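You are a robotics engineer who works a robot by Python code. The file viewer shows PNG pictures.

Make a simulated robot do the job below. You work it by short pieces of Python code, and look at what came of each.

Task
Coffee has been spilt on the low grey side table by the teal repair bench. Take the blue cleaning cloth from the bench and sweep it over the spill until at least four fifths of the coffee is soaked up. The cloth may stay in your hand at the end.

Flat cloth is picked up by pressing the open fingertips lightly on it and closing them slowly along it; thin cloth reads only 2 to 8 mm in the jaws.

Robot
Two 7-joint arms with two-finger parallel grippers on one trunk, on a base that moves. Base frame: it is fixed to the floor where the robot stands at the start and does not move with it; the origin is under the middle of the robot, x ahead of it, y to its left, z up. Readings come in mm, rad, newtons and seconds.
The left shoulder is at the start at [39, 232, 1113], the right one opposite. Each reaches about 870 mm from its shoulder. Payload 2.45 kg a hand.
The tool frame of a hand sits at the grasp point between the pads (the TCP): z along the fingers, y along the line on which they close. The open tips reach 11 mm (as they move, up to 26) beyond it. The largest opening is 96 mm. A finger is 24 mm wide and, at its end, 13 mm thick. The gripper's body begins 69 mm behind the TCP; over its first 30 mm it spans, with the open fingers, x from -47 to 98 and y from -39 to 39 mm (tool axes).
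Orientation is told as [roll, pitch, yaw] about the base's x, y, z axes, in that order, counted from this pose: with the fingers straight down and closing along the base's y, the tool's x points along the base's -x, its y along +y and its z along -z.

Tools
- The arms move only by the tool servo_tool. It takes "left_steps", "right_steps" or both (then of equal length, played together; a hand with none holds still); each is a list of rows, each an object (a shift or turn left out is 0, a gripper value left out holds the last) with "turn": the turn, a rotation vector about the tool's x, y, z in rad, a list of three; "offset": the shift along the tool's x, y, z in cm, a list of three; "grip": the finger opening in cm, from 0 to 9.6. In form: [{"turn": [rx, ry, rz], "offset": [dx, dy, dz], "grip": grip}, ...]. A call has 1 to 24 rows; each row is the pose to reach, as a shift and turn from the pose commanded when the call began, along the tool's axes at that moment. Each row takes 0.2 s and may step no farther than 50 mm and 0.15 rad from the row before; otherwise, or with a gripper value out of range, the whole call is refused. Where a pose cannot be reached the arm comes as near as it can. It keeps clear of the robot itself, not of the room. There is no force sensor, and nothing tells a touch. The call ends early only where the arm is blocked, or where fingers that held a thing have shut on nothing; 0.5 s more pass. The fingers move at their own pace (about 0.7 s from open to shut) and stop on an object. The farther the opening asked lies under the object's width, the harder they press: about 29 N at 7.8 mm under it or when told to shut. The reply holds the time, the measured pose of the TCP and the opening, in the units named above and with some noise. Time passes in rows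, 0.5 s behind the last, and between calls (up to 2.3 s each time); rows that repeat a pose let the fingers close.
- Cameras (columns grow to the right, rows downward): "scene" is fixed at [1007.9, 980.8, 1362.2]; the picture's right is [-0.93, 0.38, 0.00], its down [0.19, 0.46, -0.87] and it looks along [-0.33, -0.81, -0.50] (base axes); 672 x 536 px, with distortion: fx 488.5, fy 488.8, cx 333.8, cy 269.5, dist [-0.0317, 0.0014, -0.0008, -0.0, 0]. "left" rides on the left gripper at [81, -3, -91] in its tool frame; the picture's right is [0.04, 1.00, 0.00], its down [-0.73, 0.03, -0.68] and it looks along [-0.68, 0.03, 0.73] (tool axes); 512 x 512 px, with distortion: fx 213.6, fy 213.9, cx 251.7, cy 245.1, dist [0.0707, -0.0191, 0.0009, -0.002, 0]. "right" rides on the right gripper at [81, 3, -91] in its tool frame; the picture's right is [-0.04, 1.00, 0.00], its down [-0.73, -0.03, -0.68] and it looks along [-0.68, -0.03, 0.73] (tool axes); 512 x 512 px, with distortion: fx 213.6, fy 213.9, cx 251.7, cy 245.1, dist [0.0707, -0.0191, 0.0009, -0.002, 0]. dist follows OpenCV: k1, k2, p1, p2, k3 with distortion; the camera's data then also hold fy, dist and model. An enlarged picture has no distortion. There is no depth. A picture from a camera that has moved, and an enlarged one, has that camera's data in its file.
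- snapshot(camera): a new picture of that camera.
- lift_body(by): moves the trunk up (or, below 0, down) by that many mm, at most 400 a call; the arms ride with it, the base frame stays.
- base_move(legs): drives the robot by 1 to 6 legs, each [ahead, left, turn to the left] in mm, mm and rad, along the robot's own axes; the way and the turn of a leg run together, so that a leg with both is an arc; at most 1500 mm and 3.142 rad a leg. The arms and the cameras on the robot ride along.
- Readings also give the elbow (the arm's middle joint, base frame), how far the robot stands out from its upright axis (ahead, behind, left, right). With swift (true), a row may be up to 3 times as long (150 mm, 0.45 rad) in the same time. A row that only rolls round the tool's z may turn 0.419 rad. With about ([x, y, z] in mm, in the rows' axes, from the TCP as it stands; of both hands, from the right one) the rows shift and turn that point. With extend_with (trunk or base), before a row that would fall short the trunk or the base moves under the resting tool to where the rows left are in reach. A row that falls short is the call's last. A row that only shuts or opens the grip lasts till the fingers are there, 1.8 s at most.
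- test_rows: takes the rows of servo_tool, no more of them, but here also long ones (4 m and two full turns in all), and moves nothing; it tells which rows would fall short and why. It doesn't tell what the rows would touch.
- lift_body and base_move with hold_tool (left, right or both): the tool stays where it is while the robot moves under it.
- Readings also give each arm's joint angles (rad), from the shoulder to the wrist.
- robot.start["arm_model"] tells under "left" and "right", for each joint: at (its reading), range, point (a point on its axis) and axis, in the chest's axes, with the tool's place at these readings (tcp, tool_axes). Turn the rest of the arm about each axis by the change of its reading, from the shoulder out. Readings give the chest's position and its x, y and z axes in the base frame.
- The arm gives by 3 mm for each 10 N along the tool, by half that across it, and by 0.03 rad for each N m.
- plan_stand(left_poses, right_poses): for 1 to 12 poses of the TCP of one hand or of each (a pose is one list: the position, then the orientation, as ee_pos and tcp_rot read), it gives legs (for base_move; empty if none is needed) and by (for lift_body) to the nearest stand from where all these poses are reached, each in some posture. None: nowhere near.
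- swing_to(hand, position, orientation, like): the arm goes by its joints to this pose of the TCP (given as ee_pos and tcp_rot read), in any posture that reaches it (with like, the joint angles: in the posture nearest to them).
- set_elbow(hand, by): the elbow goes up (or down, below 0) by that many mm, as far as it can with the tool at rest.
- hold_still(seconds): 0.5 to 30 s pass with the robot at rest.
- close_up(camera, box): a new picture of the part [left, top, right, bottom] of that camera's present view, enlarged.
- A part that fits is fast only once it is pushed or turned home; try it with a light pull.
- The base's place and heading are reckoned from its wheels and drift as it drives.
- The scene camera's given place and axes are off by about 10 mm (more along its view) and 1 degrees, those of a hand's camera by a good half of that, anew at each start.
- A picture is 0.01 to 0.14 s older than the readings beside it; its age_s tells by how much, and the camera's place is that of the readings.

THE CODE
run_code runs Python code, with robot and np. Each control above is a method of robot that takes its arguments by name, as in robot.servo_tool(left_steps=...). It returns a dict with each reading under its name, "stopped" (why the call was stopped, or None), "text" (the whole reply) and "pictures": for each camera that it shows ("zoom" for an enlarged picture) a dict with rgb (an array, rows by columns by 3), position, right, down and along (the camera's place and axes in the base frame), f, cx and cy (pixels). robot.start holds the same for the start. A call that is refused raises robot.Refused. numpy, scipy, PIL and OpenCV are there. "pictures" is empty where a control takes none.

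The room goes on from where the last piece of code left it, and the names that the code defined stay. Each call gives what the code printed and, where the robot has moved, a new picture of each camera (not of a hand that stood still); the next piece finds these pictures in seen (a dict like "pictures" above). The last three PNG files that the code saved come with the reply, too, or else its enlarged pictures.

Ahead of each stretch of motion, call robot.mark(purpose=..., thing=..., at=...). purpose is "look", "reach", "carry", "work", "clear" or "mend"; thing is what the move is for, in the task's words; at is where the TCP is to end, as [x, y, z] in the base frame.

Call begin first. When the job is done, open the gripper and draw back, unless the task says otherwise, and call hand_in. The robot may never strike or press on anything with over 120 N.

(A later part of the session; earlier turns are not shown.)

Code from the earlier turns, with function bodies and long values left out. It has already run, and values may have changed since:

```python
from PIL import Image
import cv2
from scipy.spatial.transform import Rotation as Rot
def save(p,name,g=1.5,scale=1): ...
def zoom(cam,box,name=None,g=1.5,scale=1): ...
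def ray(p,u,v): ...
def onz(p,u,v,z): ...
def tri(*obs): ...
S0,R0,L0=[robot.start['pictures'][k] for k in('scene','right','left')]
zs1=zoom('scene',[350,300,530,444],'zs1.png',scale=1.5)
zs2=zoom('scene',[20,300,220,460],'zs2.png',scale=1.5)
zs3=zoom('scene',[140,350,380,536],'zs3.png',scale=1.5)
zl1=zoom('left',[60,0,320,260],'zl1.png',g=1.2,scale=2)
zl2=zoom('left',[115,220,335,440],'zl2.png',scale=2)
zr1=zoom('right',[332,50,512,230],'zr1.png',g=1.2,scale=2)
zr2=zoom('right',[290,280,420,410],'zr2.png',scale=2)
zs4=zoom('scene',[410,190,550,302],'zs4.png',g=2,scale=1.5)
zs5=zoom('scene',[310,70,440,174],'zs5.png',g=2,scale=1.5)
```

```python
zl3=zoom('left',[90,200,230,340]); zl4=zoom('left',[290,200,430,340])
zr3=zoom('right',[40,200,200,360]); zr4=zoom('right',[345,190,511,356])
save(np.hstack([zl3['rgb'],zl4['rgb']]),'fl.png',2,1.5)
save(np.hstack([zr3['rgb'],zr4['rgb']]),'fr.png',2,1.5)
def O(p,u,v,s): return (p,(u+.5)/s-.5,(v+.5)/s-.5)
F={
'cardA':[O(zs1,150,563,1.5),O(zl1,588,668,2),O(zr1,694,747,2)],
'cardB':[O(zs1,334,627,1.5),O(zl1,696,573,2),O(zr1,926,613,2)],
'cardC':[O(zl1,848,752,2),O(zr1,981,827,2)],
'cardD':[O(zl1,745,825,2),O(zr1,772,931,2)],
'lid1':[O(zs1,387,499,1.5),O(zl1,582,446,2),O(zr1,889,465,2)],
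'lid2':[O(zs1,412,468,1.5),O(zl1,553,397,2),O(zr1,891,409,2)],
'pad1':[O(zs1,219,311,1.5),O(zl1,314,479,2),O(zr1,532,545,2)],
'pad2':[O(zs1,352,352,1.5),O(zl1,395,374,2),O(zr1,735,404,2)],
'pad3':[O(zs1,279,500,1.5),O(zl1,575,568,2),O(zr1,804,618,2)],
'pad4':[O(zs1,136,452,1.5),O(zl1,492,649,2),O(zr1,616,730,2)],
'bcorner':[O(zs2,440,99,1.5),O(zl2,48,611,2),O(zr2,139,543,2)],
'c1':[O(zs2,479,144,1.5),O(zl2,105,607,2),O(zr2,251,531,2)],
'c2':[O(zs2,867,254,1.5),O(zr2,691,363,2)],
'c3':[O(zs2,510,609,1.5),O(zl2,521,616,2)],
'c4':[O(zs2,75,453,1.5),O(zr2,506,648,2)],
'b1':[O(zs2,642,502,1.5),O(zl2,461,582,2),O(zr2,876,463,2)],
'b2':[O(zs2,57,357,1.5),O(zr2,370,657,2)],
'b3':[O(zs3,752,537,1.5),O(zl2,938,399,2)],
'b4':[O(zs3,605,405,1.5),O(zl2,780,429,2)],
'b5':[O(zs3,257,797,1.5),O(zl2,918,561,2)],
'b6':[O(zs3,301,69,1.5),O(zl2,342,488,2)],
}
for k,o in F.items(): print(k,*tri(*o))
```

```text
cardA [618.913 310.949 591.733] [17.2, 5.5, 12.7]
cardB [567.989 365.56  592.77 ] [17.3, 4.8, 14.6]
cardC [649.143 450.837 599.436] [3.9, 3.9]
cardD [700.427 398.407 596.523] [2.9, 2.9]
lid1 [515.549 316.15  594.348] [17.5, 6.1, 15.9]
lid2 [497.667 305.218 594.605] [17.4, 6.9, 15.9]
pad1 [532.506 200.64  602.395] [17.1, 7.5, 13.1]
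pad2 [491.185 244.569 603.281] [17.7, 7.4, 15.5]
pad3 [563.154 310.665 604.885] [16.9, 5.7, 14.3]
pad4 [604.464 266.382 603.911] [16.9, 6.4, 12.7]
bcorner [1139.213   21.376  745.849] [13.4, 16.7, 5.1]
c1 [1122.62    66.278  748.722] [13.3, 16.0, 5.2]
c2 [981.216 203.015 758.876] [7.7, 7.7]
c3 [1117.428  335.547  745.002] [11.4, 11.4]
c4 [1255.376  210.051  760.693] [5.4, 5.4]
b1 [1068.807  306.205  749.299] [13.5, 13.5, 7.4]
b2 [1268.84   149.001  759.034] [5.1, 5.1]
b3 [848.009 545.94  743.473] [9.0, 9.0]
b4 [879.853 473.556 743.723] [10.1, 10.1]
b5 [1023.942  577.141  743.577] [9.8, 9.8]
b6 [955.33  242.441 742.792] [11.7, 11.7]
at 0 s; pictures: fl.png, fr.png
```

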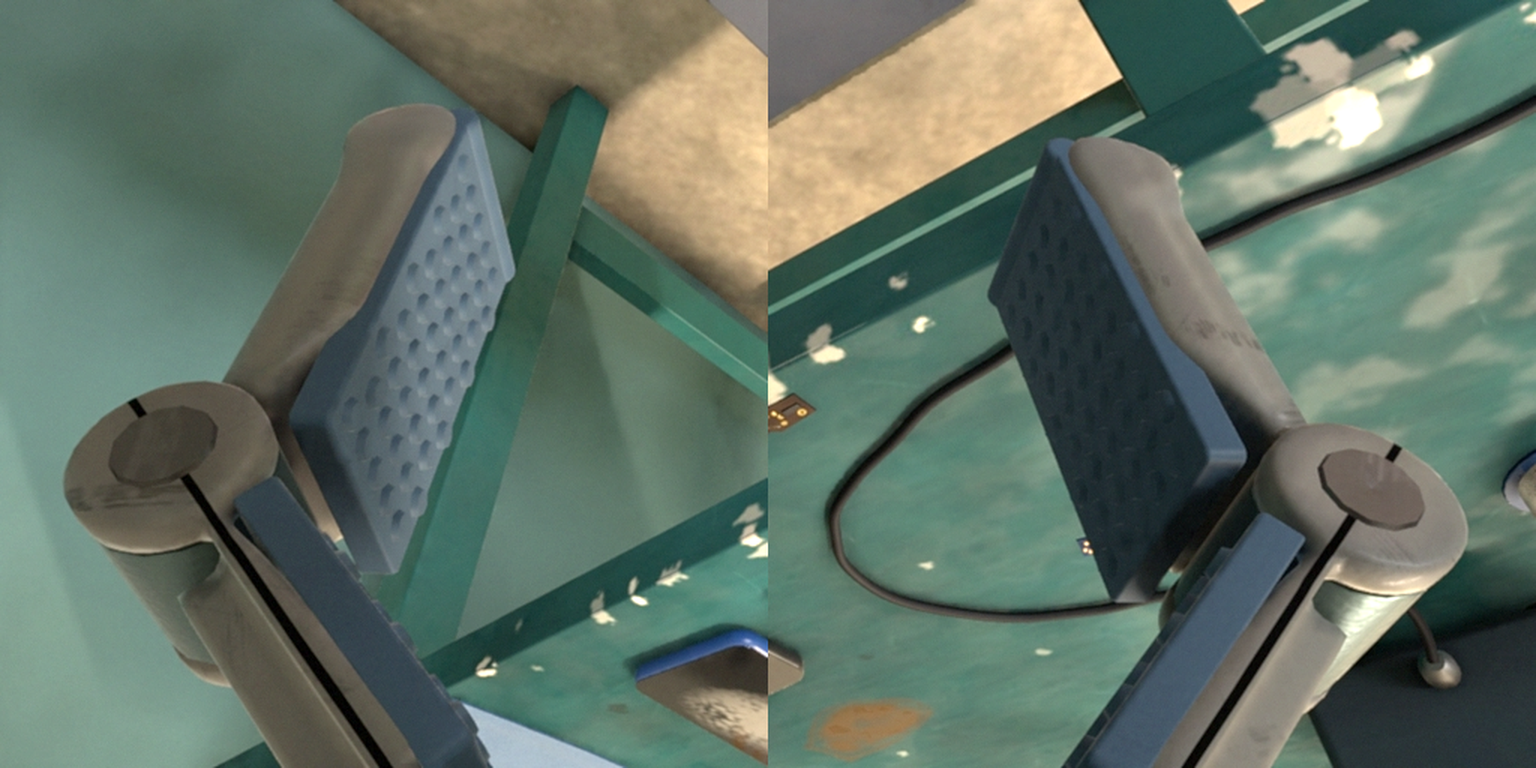

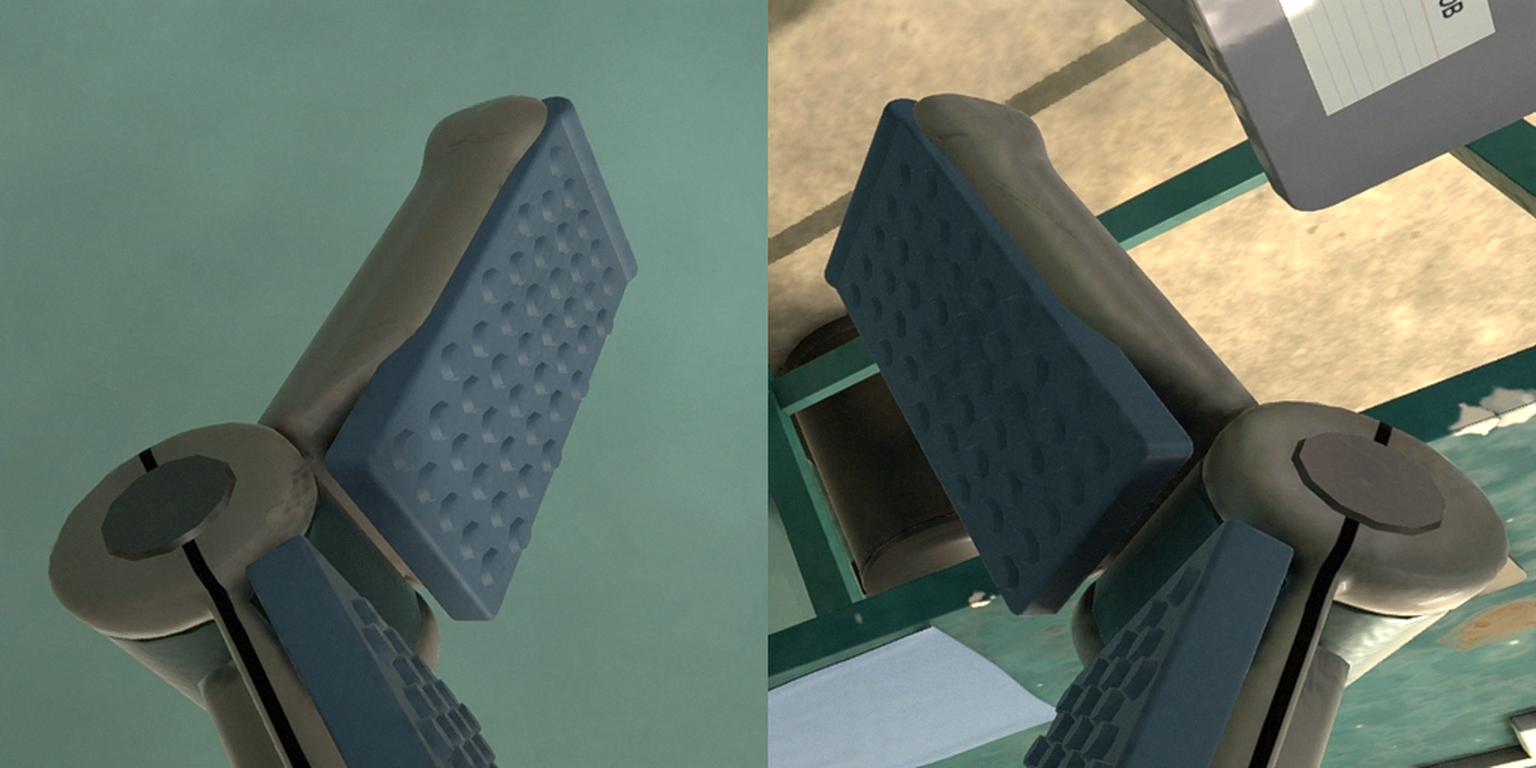

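```python
from scipy.optimize import least_squares
R00=np.diag([-1.,1,-1])
def toolR(rpy): return Rot.from_euler('xyz',rpy).as_matrix()@R00
for p in (S0,zs1,zs2,zs3,zs4,zs5): p['cam']='scene'
for p in (L0,zl1,zl2,zl3,zl4): p['cam']='left'
for p in (R0,zr1,zr2,zr3,zr4): p['cam']='right'
CI={'scene':0,'left':1,'right':2}
def camR(p):
    M=np.array([p['right'],p['down'],p['along']]).T
    U,_,Vt=np.linalg.svd(M); return U@Vt
def corr(p,E):
    e=E[CI[p['cam']]]; M=camR(p); q=dict(p)
    q['position']=np.array(p['position'])+M@e[:3]
    M2=M@Rot.from_rotvec(e[3:]).as_matrix()
    q['right'],q['down'],q['along']=M2.T
    return q
def proj(p,X):
    M=np.array([p['right'],p['down'],p['along']]); c=(np.asarray(X,float)-p['position'])@M.T
    x=c[...,0]/c[...,2]; y=c[...,1]/c[...,2]
    if 'dist' in p:
        k1,k2,p1,p2,k3=p['dist']; r2=x*x+y*y; f=1+k1*r2+k2*r2**2+k3*r2**3
        x,y=x*f+2*p1*x*y+p2*(r2+2*x*x), y*f+p1*(r2+2*y*y)+2*p2*x*y
    return np.stack([p['f']*x+p['cx'],p.get('fy',p['f'])*y+p['cy']],-1)
st=robot.start
TL=(np.array(st['left_ee_pos']),toolR(st['left_tcp_rot'])); TR=(np.array(st['right_ee_pos']),toolR(st['right_tcp_rot']))
# (pose, kind, sx, sy, obs)
G=[(TL,'tip',1,-1,O(zl3,475,111,1.5)),(TL,'tip',-1,-1,O(zl3,516,271,1.5)),(TL,'kn',1,-1,O(zl3,164,444,1.5)),(TL,'back',-1,-1,O(zl3,392,573,1.5)),(TL,'back',1,-1,O(zl3,328,428,1.5)),
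(TL,'tip',1,1,O(zl4,1050-768,140,1.5)),(TL,'tip',-1,1,O(zl4,987-768,294,1.5)),(TL,'kn',1,1,O(zl4,1373-768,488,1.5)),(TL,'back',-1,1,O(zl4,1115-768,601,1.5)),(TL,'back',1,1,O(zl4,1206-768,460,1.5)),
(TR,'tip',1,-1,O(zr3,569,98,1.5)),(TR,'tip',-1,-1,O(zr3,638,269,1.5)),(TR,'kn',1,-1,O(zr3,166,505,1.5)),(TR,'back',-1,-1,O(zr3,494,620,1.5)),(TR,'back',1,-1,O(zr3,371,464,1.5)),
(TR,'tip',1,1,O(zr4,889-768,101,1.5)),(TR,'tip',-1,1,O(zr4,824-768,276,1.5)),(TR,'kn',1,1,O(zr4,1372-768,480,1.5)),(TR,'back',-1,1,O(zr4,1013-768,614,1.5)),(TR,'back',1,1,O(zr4,1145-768,450,1.5)),
(TL,'tip',-1,-1,O(zs4,247,577,1.5)),(TL,'tip',1,-1,O(zs4,326,561,1.5)),(TL,'kn',-1,-1,O(zs4,237,398,1.5)),(TL,'kn',-1,1,O(zs4,536,625,1.5)),
(TR,'tip',-1,-1,O(zs5,389,666,1.5)),(TR,'tip',1,-1,O(zs5,452,659,1.5)),(TR,'kn',-1,-1,O(zs5,377,523,1.5)),(TR,'kn',-1,1,O(zs5,536,617,1.5))]
def gpt(kind,sx,sy,g):
    if kind=='tip': return np.array([sx*g[0],sy*g[1],g[2]])
    if kind=='kn': return np.array([sx*g[3],sy*g[4],g[5]])
    return np.array([sx*g[0],sy*g[6],g[7]])
planes={'cardA':(0,0.3),'cardB':(0,.3),'cardC':(0,.3),'cardD':(0,.3),'bcorner':(1,0),'b1':(1,0),'b2':(1,0),'b3':(1,0),'b4':(1,0),'b5':(1,0),'b6':(1,0)}
names=list(F)
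def unpack(x): return x[:18].reshape(3,6),x[18:26],x[26:28],x[28:].reshape(-1,3)
def res(x):
    E,g,h,P=unpack(x); r=[]
    for n,X in zip(names,P):
        for p,u,v in F[n]: r+=list((proj(corr(p,E),X)-[u,v])/1.0)
        if n in planes: r.append((X[2]-h[planes[n][0]]-planes[n][1])/0.3)
    for (t,R),k,sx,sy,(p,u,v) in G:
        r+=list((proj(corr(p,E),t+R@gpt(k,sx,sy,g))-[u,v])/(2.0 if p['cam']=='scene' else 2.5))
    r+=list((E[:,:3]/[10,10,20]).ravel())+list((E[:,3:]/0.017).ravel())
    r+=[(g[0]-11)/1,(g[1]-48)/0.7,(g[2]-11)/0.7]
    return np.array(r)
x0=np.r_[np.zeros(18),[11,48,11,15,55,-35,48,-28],[595,750],np.array([tri(*F[n])[0] for n in names]).ravel()]
sol=least_squares(res,x0,x_scale='jac')
E,g,h,P=unpack(sol.x)
print(E,g,h,np.sqrt(np.mean(sol.fun**2)),np.abs(sol.fun).max())
cov=np.linalg.inv(sol.jac.T@sol.jac); print(np.sqrt(np.diag(cov))[:28])
PT=dict(zip(names,P))
for n in names: print(n,PT[n])
```

```text
[[ 0.05   5.703 -9.31  -0.003  0.01  -0.007]
 [-3.085 -5.308 -9.085 -0.006 -0.011 -0.004]
 [-4.445 -3.141 20.11   0.003 -0.006  0.006]] [ 11.829  48.681  10.943  13.806  61.071 -36.272  50.071 -32.004] [577.603 737.289] 0.4261043153165082 1.4829316589297605
[2.166 1.833 2.42  0.002 0.002 0.002 0.302 0.639 0.894 0.003 0.002 0.001 0.171 0.553 0.816 0.002 0.001 0.001 0.138 0.288 0.697 0.48  0.459 0.841 0.317 0.764
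 1.141 1.487]
cardA [617.769 304.705 577.893]
cardB [566.906 361.349 577.894]
cardC [661.218 445.914 577.91 ]
cardD [711.772 389.872 577.915]
lid1 [512.984 311.273 580.589]
lid2 [494.775 300.176 581.116]
pad1 [528.91  192.917 591.465]
pad2 [487.591 238.304 591.389]
pad3 [561.17  304.774 591.126]
pad4 [602.283 258.892 591.175]
bcorner [1137.161    9.637  737.168]
c1 [1121.516   54.335  739.172]
c2 [978.878 190.894 740.577]
c3 [1116.34   333.451  739.625]
c4 [1259.037  197.552  738.933]
b1 [1072.229  296.19   737.308]
b2 [1271.812  136.25   737.354]
b3 [846.629 548.845 737.234]
b4 [877.972 474.193 737.306]
b5 [1024.715  579.196  737.32 ]
b6 [951.338 238.832 737.335]
at 0 s; pictures: none, as the robot has not moved
```

```python
ZT,ZB=577.7,737.3
Sc,Lc,Rc=[corr(p,E) for p in (S0,L0,R0)]
def ortho(p,z,x0,x1,y0,y1,s=1.0,grid=100):
    xs=np.arange(x1,x0,-1/s); ys=np.arange(y1,y0,-1/s)
    X,Y=np.meshgrid(xs,ys,indexing='ij'); Pw=np.stack([X,Y,np.full_like(X,z)],-1)
    uv=proj(p,Pw).astype(np.float32)
    d=(Pw-p['position']); ca=d@p['along']/np.linalg.norm(d,axis=-1)
    uv[ca<0.5]=-10
    im=cv2.remap(p['rgb'],uv[...,0],uv[...,1],cv2.INTER_LINEAR)
    im=np.ascontiguousarray((np.clip(im/255*1.5,0,1)**.85*255).astype(np.uint8))
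    if grid:
        for x in range(int(np.ceil(x0/grid))*grid,int(x1)+1,grid):
            r=int((x1-x)*s); cv2.line(im,(0,r),(im.shape[1],r),(255,255,0),1); cv2.putText(im,f'x{x}',(2,r-2),0,0.4,(255,255,255),1)
        for y in range(int(np.ceil(y0/grid))*grid,int(y1)+1,grid):
            c=int((y1-y)*s); cv2.line(im,(c,0),(c,im.shape[0]),(255,255,0),1); cv2.putText(im,f'y{y}',(c+2,12),0,0.4,(255,255,255),1)
    return im
Image.fromarray(np.hstack([ortho(p,ZT,-100,1000,-100,900,0.6) for p in (Sc,Lc,Rc)])).save('o_t.png')
Image.fromarray(np.hstack([ortho(p,0,-1300,1500,-1300,900,0.4,200) for p in (Sc,Rc)])).save('o_f.png')
print('table corners',[onz(Sc,u/2,v/2,ZT) for u,v in [(826,631),(1184,728),(1172,975)]], onz(Lc,520/2,475/2,ZT),onz(Lc,953/2,215/2,ZT))
print('wall floor',[onz(Sc,u/2,v/2,0) for u,v in [(812,448),(541,757)]],[onz(Rc,u/2,v/2,0) for u,v in [(45,3),(350,272),(583,475)]])
print('bench edge',[onz(Sc,u/2,v/2,ZB) for u,v in [(211,640),(541,757),(1172,985),(1343,1043)]])
z1=corr(zs1,E)
a=zs1['rgb'].astype(int); m=((a[...,0]-a[...,2])>22); m[:300]=0; m[:,:420]=0; m[450:]=0
cs,_=cv2.findContours(m.astype(np.uint8),0,1); c=max(cs,key=cv2.contourArea)[:,0]
spill=np.array([onz(z1,u,v,ZT) for u,v in c])
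M=cv2.moments(spill[:,:2].astype(np.float32)); SP=np.array([M['m10']/M['m00'],M['m01']/M['m00']]); print('spill',SP,M['m00'],cv2.minAreaRect(spill[:,:2].astype(np.float32)))
print('lid',onz(corr(zl1,E),255,103,ZT+7),onz(corr(zl1,E),350,227,ZT+7))
print('stamp',tri(O(z1,408,160,1.5),O(corr(zl1,E),130,186,2),O(corr(zr1,E),762,228,2)))
```

```text
table corners [array([376.757,  49.262, 577.7  ]), array([ 71.405, 391.805, 577.7  ]), array([358.121, 645.947, 577.7  ])] [790.749 416.172 577.7  ] [488.304 760.083 577.7  ]
wall floor [array([ -589.051, -1586.016,     0.   ]), array([ 668.975, -472.664,    0.   ])] [array([ 239.944, -864.74 ,    0.   ]), array([ 643.051, -503.167,    0.   ]), array([1268.538,   68.035,    0.   ])]
bench edge [array([1137.203,   12.394,  737.3  ]), array([854.658, 319.715, 737.3  ]), array([497.738, 722.436, 737.3  ]), array([422.93 , 803.948, 737.3  ])]
spill [373.072 396.712] 5207.579371971078 ((373.2447509765625, 394.9929504394531), (74.17582702636719, 88.29559326171875), 37.61125946044922)
lid [433.442 292.399 584.7  ] [513.576 363.509 584.7  ]
stamp (array([430.541, 181.313, 638.777]), [0.6, 0.5, 0.4])
at 0 s; pictures: o_t.png, o_f.png
```

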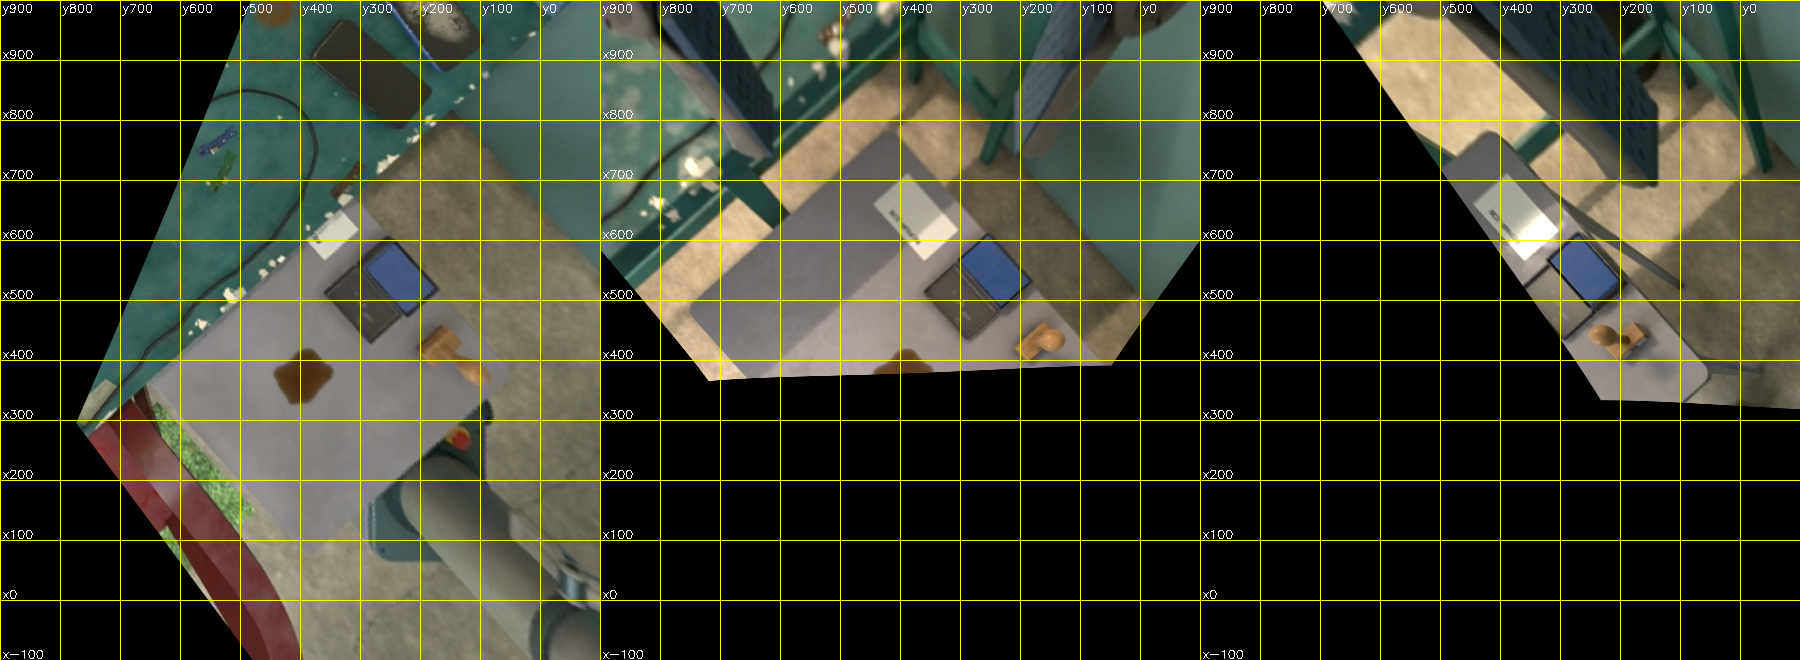

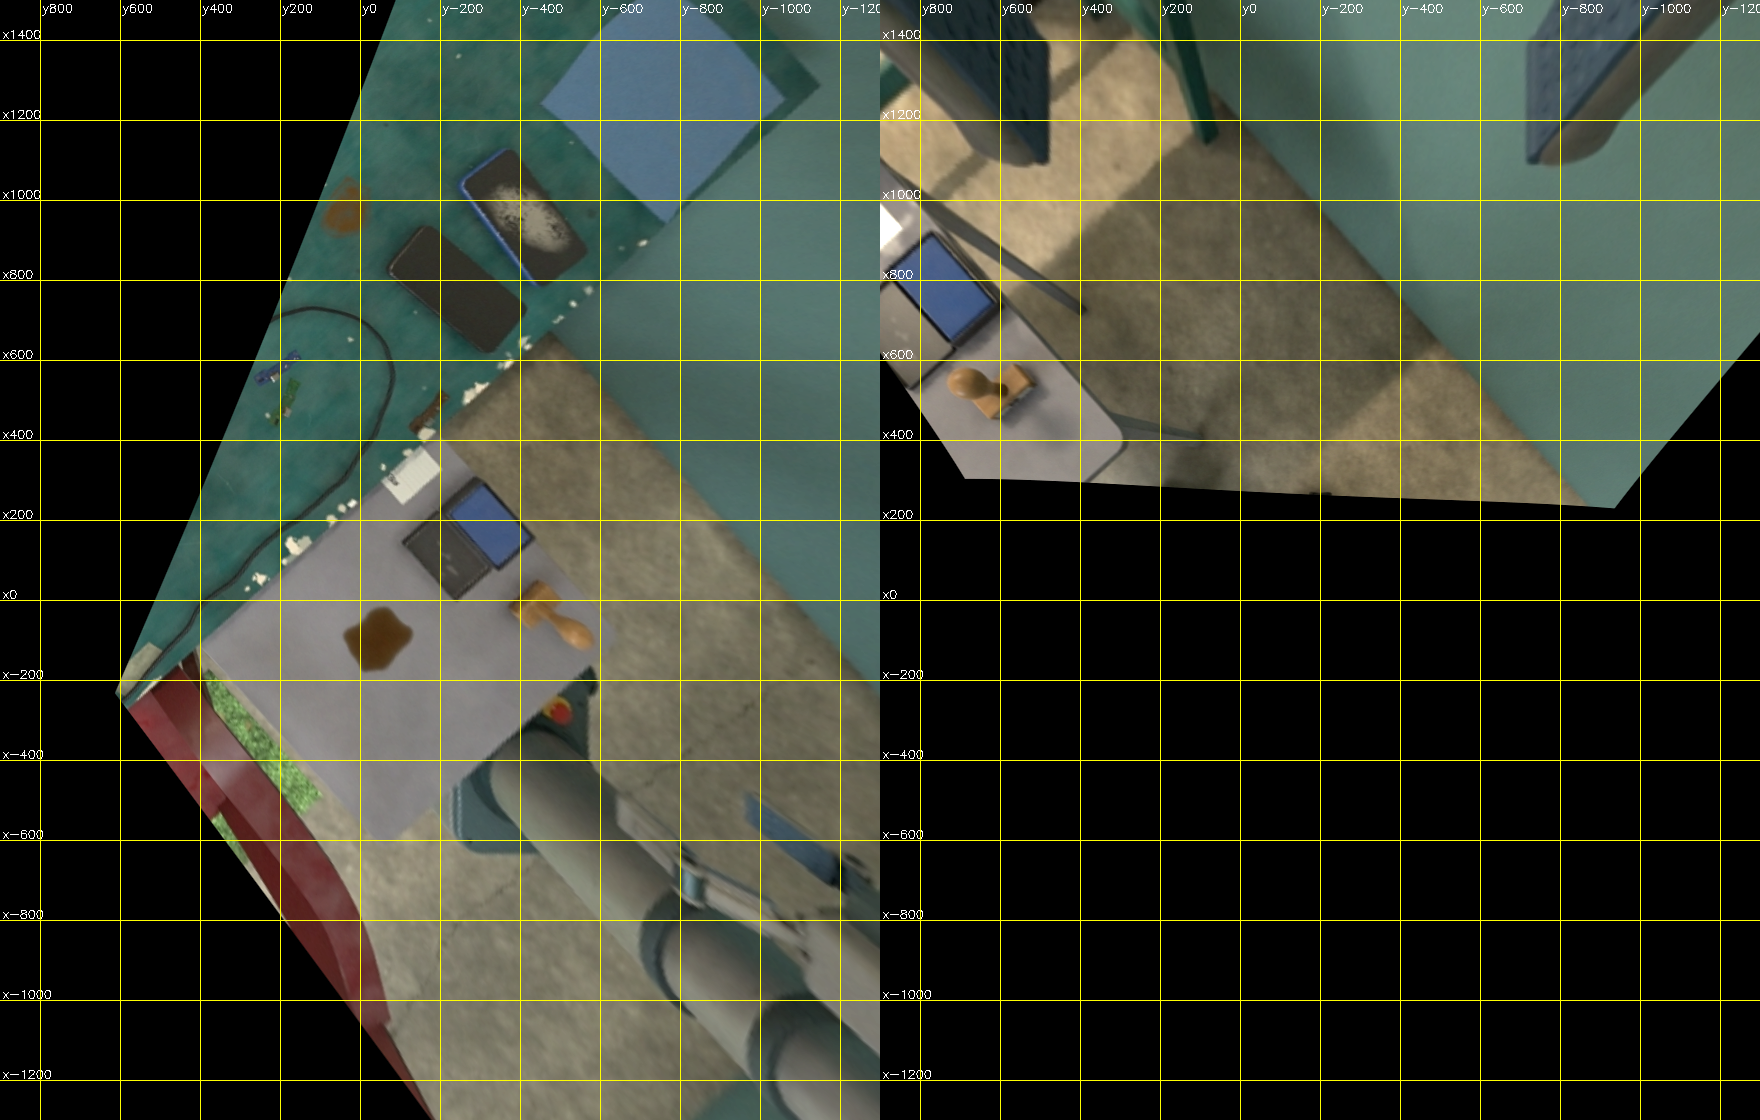

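```python
zb=zoom('scene',[420,270,570,390],'zb.png',2.2,1.5)
zr5=zoom('right',[200,0,440,120],'zr5.png',1.6,2)
zc=zoom('scene',[540,270,672,536],'zc.png',2,1.5)
CL=np.mean([PT[k] for k in('c1','c2','c3','c4')],0); print(CL)
for hand in('left','right'):
  for yaw in (0,0.73):
    for pitch in (0,-0.4):
        try:
            r=robot.plan_stand(**{hand+'_poses':[[CL[0],CL[1],750,0,pitch,yaw]]}); print(hand,yaw,pitch,r['text'])
        except Exception as e: print(hand,yaw,pitch,e)
```

```text
[1118.943  194.058  739.577]
left 0 0 legs: [[600.0, 0.0, 0.0]]
by: 0.0
left 0 -0.4 legs: [[450.0, -150.0, 0.0]]
by: -200.0
left 0.73 0 legs: [[600.0, 0.0, 0.0]]
by: 0.0
left 0.73 -0.4 legs: [[450.0, -150.0, 0.0]]
by: -200.0
right 0 0 legs: [[675.0, 150.0, 0.0]]
by: 0.0
right 0 -0.4 legs: [[600.0, 75.0, 0.0]]
by: -100.0
right 0.73 0 legs: [[675.0, 150.0, 0.0]]
by: 0.0
right 0.73 -0.4 legs: [[600.0, 75.0, 0.0]]
by: -100.0
at 0 s; pictures: scene, zb.png, zr5.png, zc.png
```

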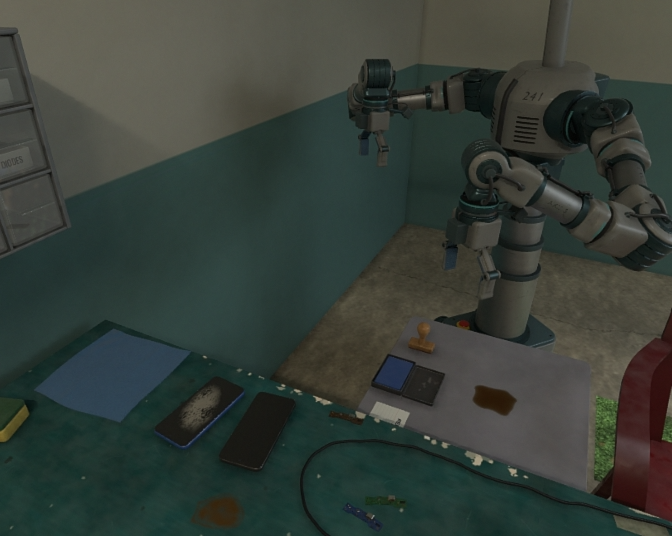

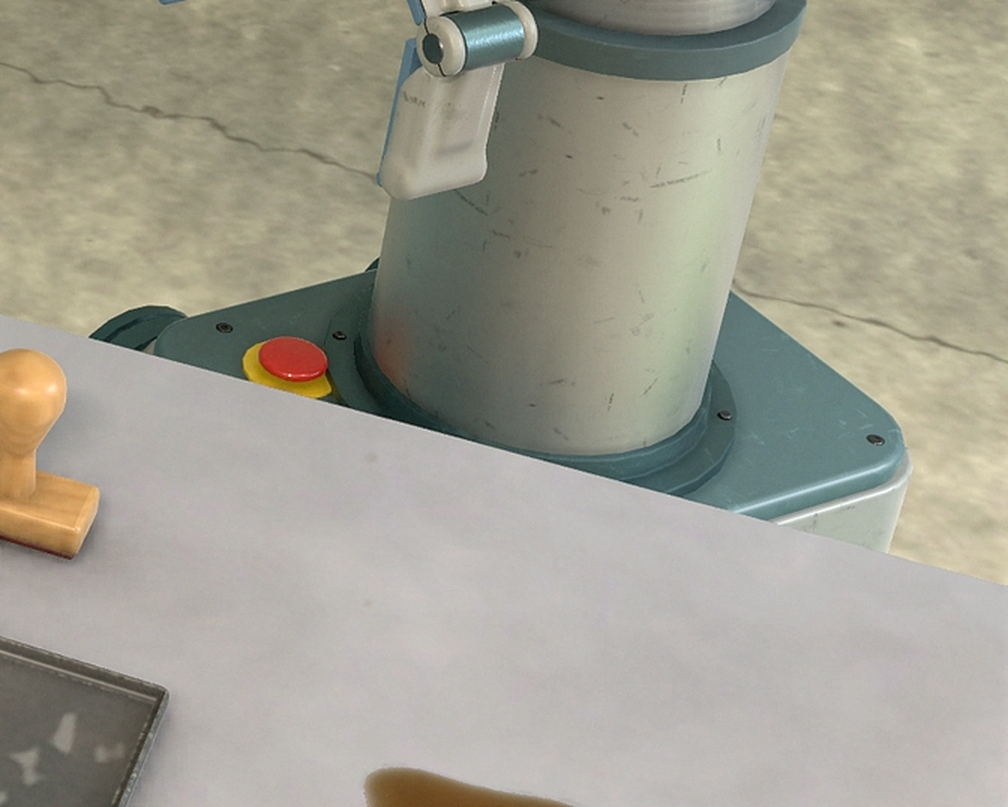

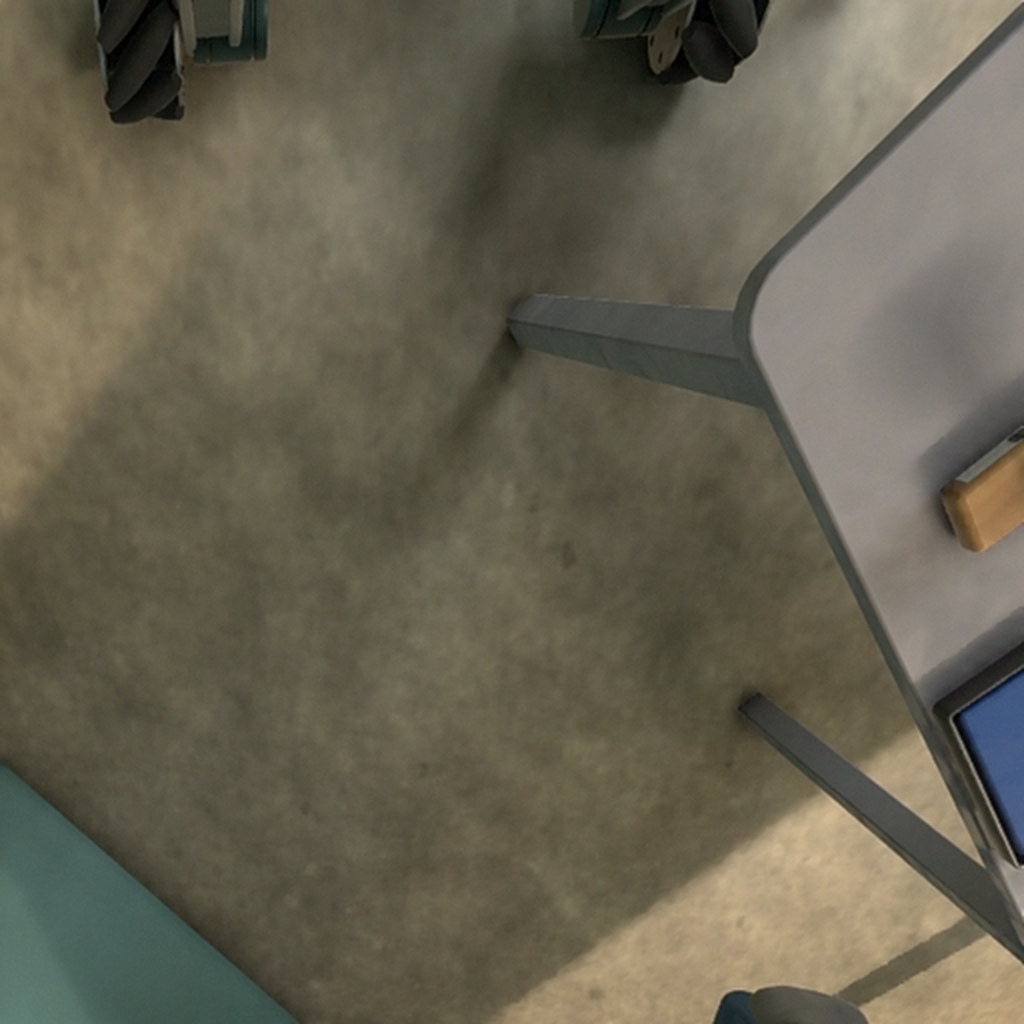

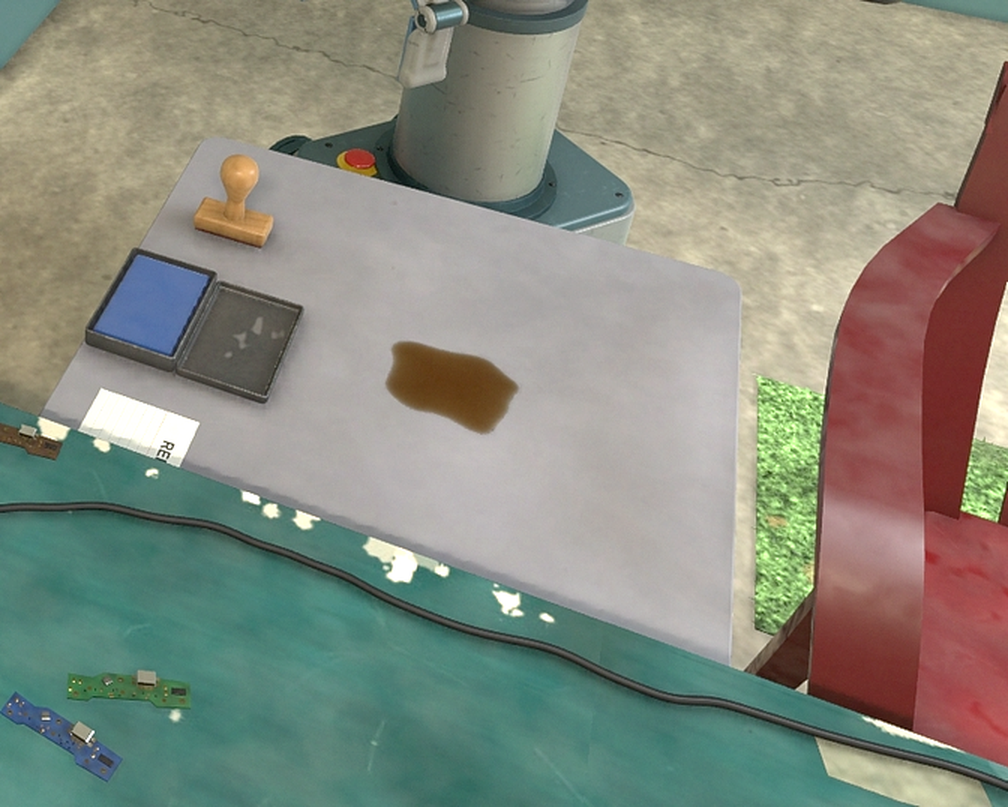

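```python
zb['cam']='scene'; zc['cam']='scene'; zr5['cam']='right'
zbc,zcc,zr5c=[corr(p,E) for p in (zb,zc,zr5)]
A=np.radians(41.7); U=np.array([np.cos(A),np.sin(A),0]); V=np.array([-np.sin(A),np.cos(A),0])
def uv(X): X=np.asarray(X); return np.stack([X[...,:2]@U[:2],X[...,:2]@V[:2]],-1)
for z in (150,200,230,260,300):
    print(z,[onz(*O(zbc,u,v,1.5),z)[:2].round() for u,v in [(224,327),(876,440),(339,335),(724,415),(293,358),(800,345),(820,515),(280,295),(912,465)]])
for z in (50,75,100):
    print('wheel',z,[onz(*O(zr5c,u,v,2),z)[:2].round() for u,v in [(108,120),(185,118),(97,20),(660,83),(730,80),(768,10),(265,58),(580,36)]])
for n,(u,v) in {'leg1':(507,322),'leg1b':(518,345),'leg1c':(530,295),'leg2':(738,708)}.items():
    X=onz(*O(zr5c,u,v,2),0); print(n,X,uv(X))
for u,v in [(1022,12),(775,270),(750,330),(762,375),(920,720)]:
    X=onz(*O(zr5c,u,v,2),ZT); print('table',X,uv(X))
for u,v in [(2,765),(300,1022)]:
    X=onz(*O(zr5c,u,v,2),0); print('wall',X,uv(X))
print('benchleg',uv(onz(Rc,590/2,447/2,0)))
zt=zoom('scene',[340,20,672,286],'zt.png',2,2); zt['cam']='scene'
zd=zoom('scene',[0,0,340,272],'zd.png',2,1.5); zd['cam']='scene'
zr6=zoom('right',[340,340,512,512],'zr6.png',1.6,2); zr6['cam']='right'
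for u,v in [(70,228),(18,30),(0,260)]:
    o,d=ray(Sc,u,v)
    for vv in (-798,-700,-650): 
        t=(vv-o@V)/(d@V); X=o+t*d; print('drawers',X,uv(X))
```

```text
150 [array([-118., -378.]), array([-424., -131.]), array([-182., -343.]), array([-354., -185.]), array([-140., -333.]), array([-451., -226.]), array([-339.,  -87.]), array([-173., -395.]), array([-426., -104.])]
200 [array([ -72., -321.]), array([-364.,  -85.]), array([-133., -288.]), array([-298., -137.]), array([ -92., -279.]), array([-391., -176.]), array([-283.,  -42.]), array([-124., -337.]), array([-366.,  -59.])]
230 [array([ -44., -288.]), array([-329.,  -57.]), array([-103., -255.]), array([-264., -108.]), array([ -64., -246.]), array([-355., -146.]), array([-249.,  -16.]), array([ -95., -303.]), array([-331.,  -31.])]
260 [array([ -16., -254.]), array([-293.,  -29.]), array([ -74., -222.]), array([-230.,  -79.]), array([ -35., -213.]), array([-318., -115.]), array([-216.,   11.]), array([ -66., -269.]), array([-295.,   -4.])]
300 [array([  22., -208.]), array([-246.,    8.]), array([ -34., -178.]), array([-185.,  -40.]), array([   3., -170.]), array([-270.,  -75.]), array([-171.,   46.]), array([ -26., -223.]), array([-248.,   32.])]
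wheel 50 [array([ 274., -225.]), array([ 275., -169.]), array([ 226., -226.]), array([275., 169.]), array([276., 219.]), array([245., 235.]), array([ 250., -111.]), array([250., 108.])]
wheel 75 [array([ 276., -223.]), array([ 278., -168.]), array([ 230., -224.]), array([277., 162.]), array([278., 210.]), array([248., 225.]), array([ 252., -111.]), array([253., 102.])]
wheel 100 [array([ 278., -221.]), array([ 280., -168.]), array([ 233., -222.]), array([279., 154.]), array([280., 201.]), array([250., 216.]), array([ 255., -112.]), array([256.,  96.])]
leg1 [401.753  91.556   0.   ] [ 360.87  -198.899]
leg1b [417.209 103.176   0.   ] [ 380.14  -200.505]
leg1c [385.561 108.038   0.   ] [ 359.745 -175.822]
leg2 [727.6   383.965   0.   ] [ 798.679 -197.338]
table [308.835 118.72  577.7  ] [ 309.565 -116.806]
table [368.029  59.519 577.7  ] [ 314.378 -200.385]
table [384.78   55.762 577.7  ] [ 324.386 -214.333]
table [398.669  64.811 577.7  ] [ 340.776 -216.816]
table [535.206 184.678 577.7  ] [ 522.458 -218.148]
wall [ 749.101 -410.19     0.   ] [ 286.437 -804.589]
wall [1111.994  -79.132    0.   ] [ 777.616 -798.815]
benchleg [ 917.413 -709.32 ]
drawers [1162.162  -33.342  940.934] [ 845.534 -798.   ]
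drawers [1145.137   82.745  988.64 ] [ 910.048 -700.   ]
drawers [1136.452  141.972 1012.98 ] [ 942.963 -650.   ]
drawers [1159.822  -35.427 1303.881] [ 842.4 -798. ]
drawers [1143.063   80.896 1310.452] [ 907.268 -700.   ]
drawers [1134.512  140.244 1313.805] [ 940.365 -650.   ]
drawers [1273.174   65.566  939.83 ] [ 994.217 -798.   ]
drawers [1243.568  170.443  987.661] [1041.879 -700.   ]
drawers [1228.463  223.952 1012.065] [1066.197 -650.   ]
at 0 s; pictures: zt.png, zd.png, zr6.png
```

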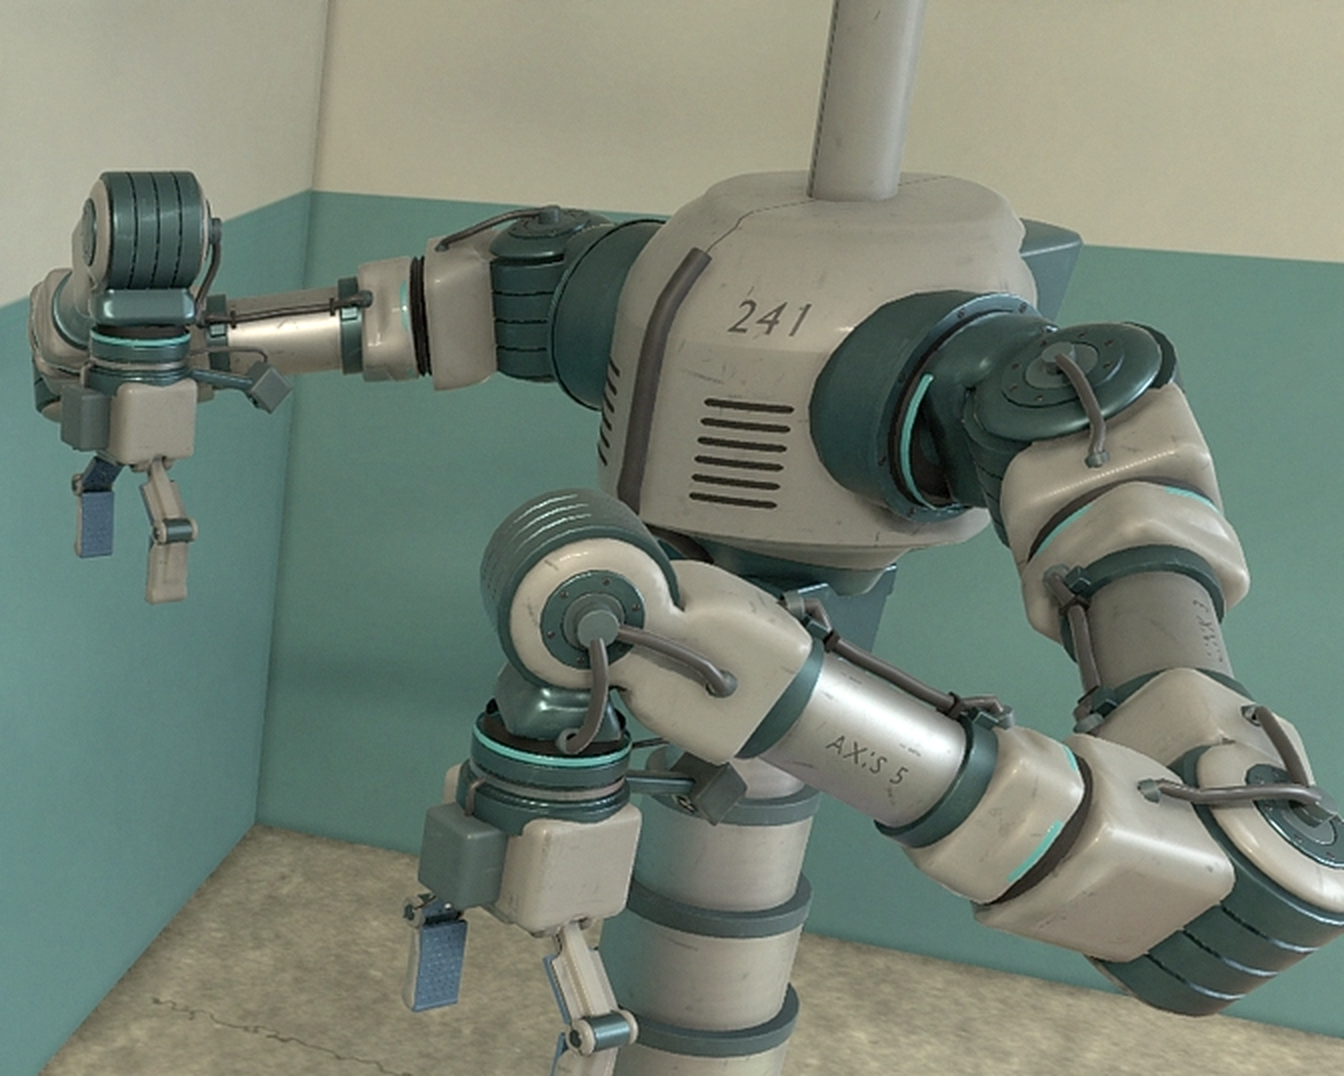

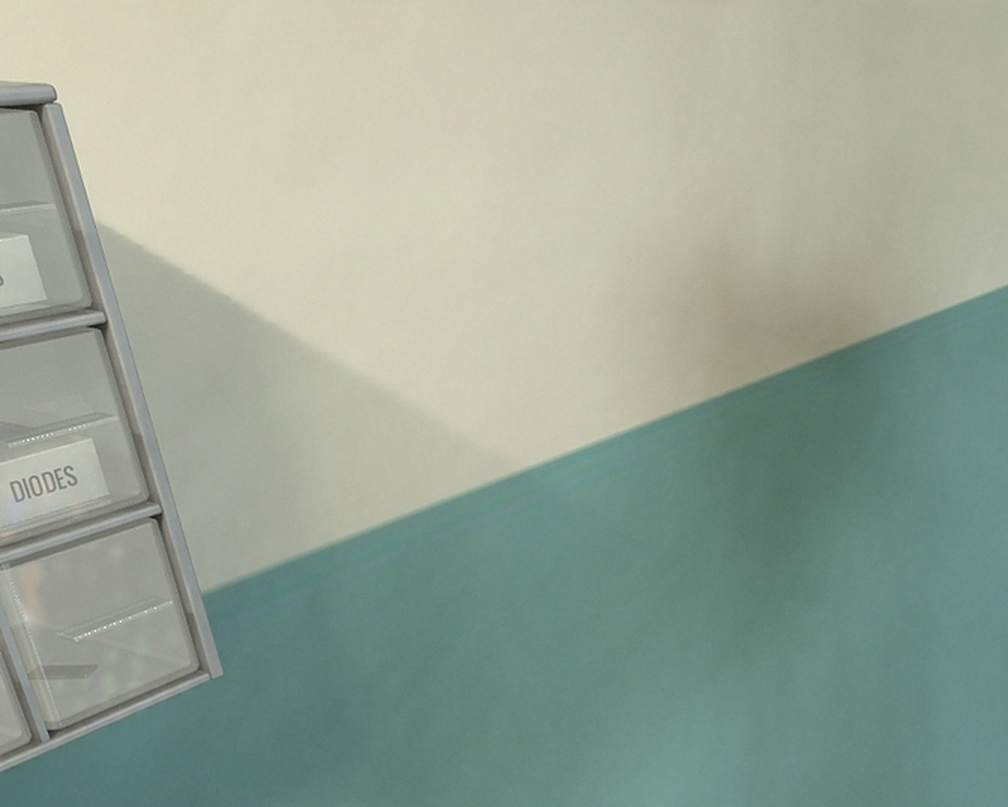

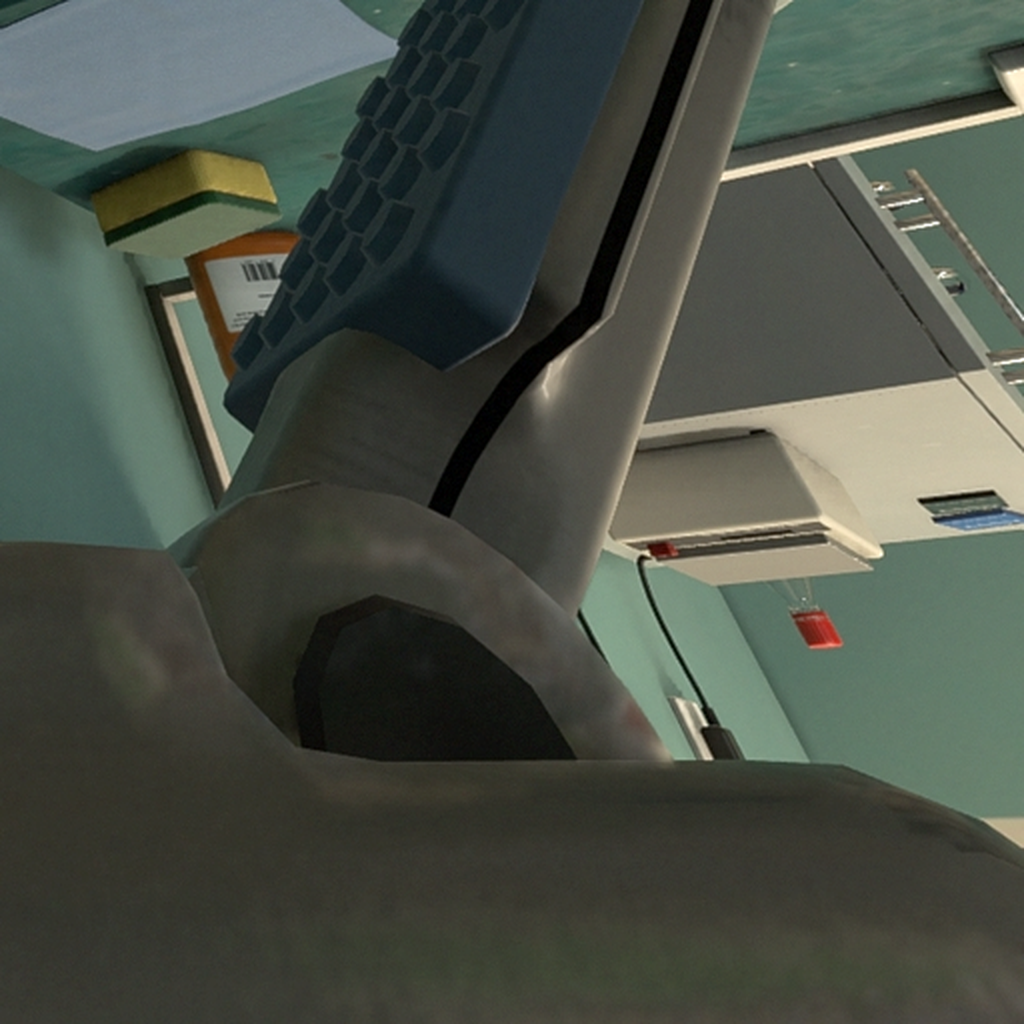

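```python
zdc=corr(zd,E); ztc=corr(zt,E)
def onv(p,u,v,vv):
    o,d=ray(p,u,v); t=(vv-o@V)/(d@V); X=o+t*d; return np.r_[uv(X),X[2]]
a=onv(*O(zdc,100,222,1.5),-799); b=onv(*O(zdc,510,468,1.5),-799); c=onv(*O(zdc,240,304,1.5),-799)
print(a,b,c)
for zt_ in (1305,1315,1325): print(zt_,a+(b-a)*(zt_-a[2])/(b[2]-a[2]))
for vv in (-750,-700,-675,-650,-625,-600,-550): print(vv,onv(*O(zdc,56,88,1.5),vv),onv(*O(zdc,222,676,1.5),vv))
for k in ('c1','c2','c3','c4','bcorner','b2'): print(k,uv(PT[k]))
print('phone',[uv(onz(*O(corr(zs3,E),u,v,1.5),ZB+8)).round() for u,v in [(322,120),(66,347)]])
print('sponge',[uv(onz(Sc,u/2,v/2,ZB)).round() for u,v in [(58,830),(12,884)]], uv(onz(*O(corr(zr2,E),498,706,2),ZB)),uv(onz(*O(corr(zr2,E),630,646,2),ZB)))
ze=zoom('scene',[0,120,340,392],'ze.png',2.5,1.5)
zl5=zoom('left',[0,330,182,512],'zl5.png',1.8,1.5)
```

```text
[ 837.928 -799.    1234.407] [ 542.894 -799.    1007.737] [ 758.238 -799.    1174.664]
1305 [ 929.812 -799.    1305.   ]
1315 [ 942.828 -799.    1315.   ]
1325 [ 955.844 -799.    1325.   ]
-750 [ 873.982 -750.    1308.868] [ 874.802 -750.     964.327]
-700 [ 907.09  -700.    1312.113] [ 907.859 -700.     988.665]
-675 [ 923.644 -675.    1313.735] [ 924.388 -675.    1000.835]
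-650 [ 940.198 -650.    1315.357] [ 940.917 -650.    1013.004]
-625 [ 956.752 -625.    1316.979] [ 957.446 -625.    1025.173]
-600 [ 973.306 -600.    1318.602] [ 973.975 -600.    1037.342]
-550 [1006.414 -550.    1321.846] [1007.033 -550.    1061.68 ]
c1 [ 873.512 -705.498]
c2 [ 857.857 -508.651]
c3 [1055.324 -493.656]
c4 [1071.463 -690.05 ]
bcorner [ 855.459 -749.278]
b2 [1040.221 -744.319]
phone [array([ 899., -418.]), array([1045., -427.])]
sponge [array([1113., -646.]), array([1168., -626.])] [1146.115 -732.103] [1115.57  -648.553]
at 0 s; pictures: ze.png, zl5.png
```

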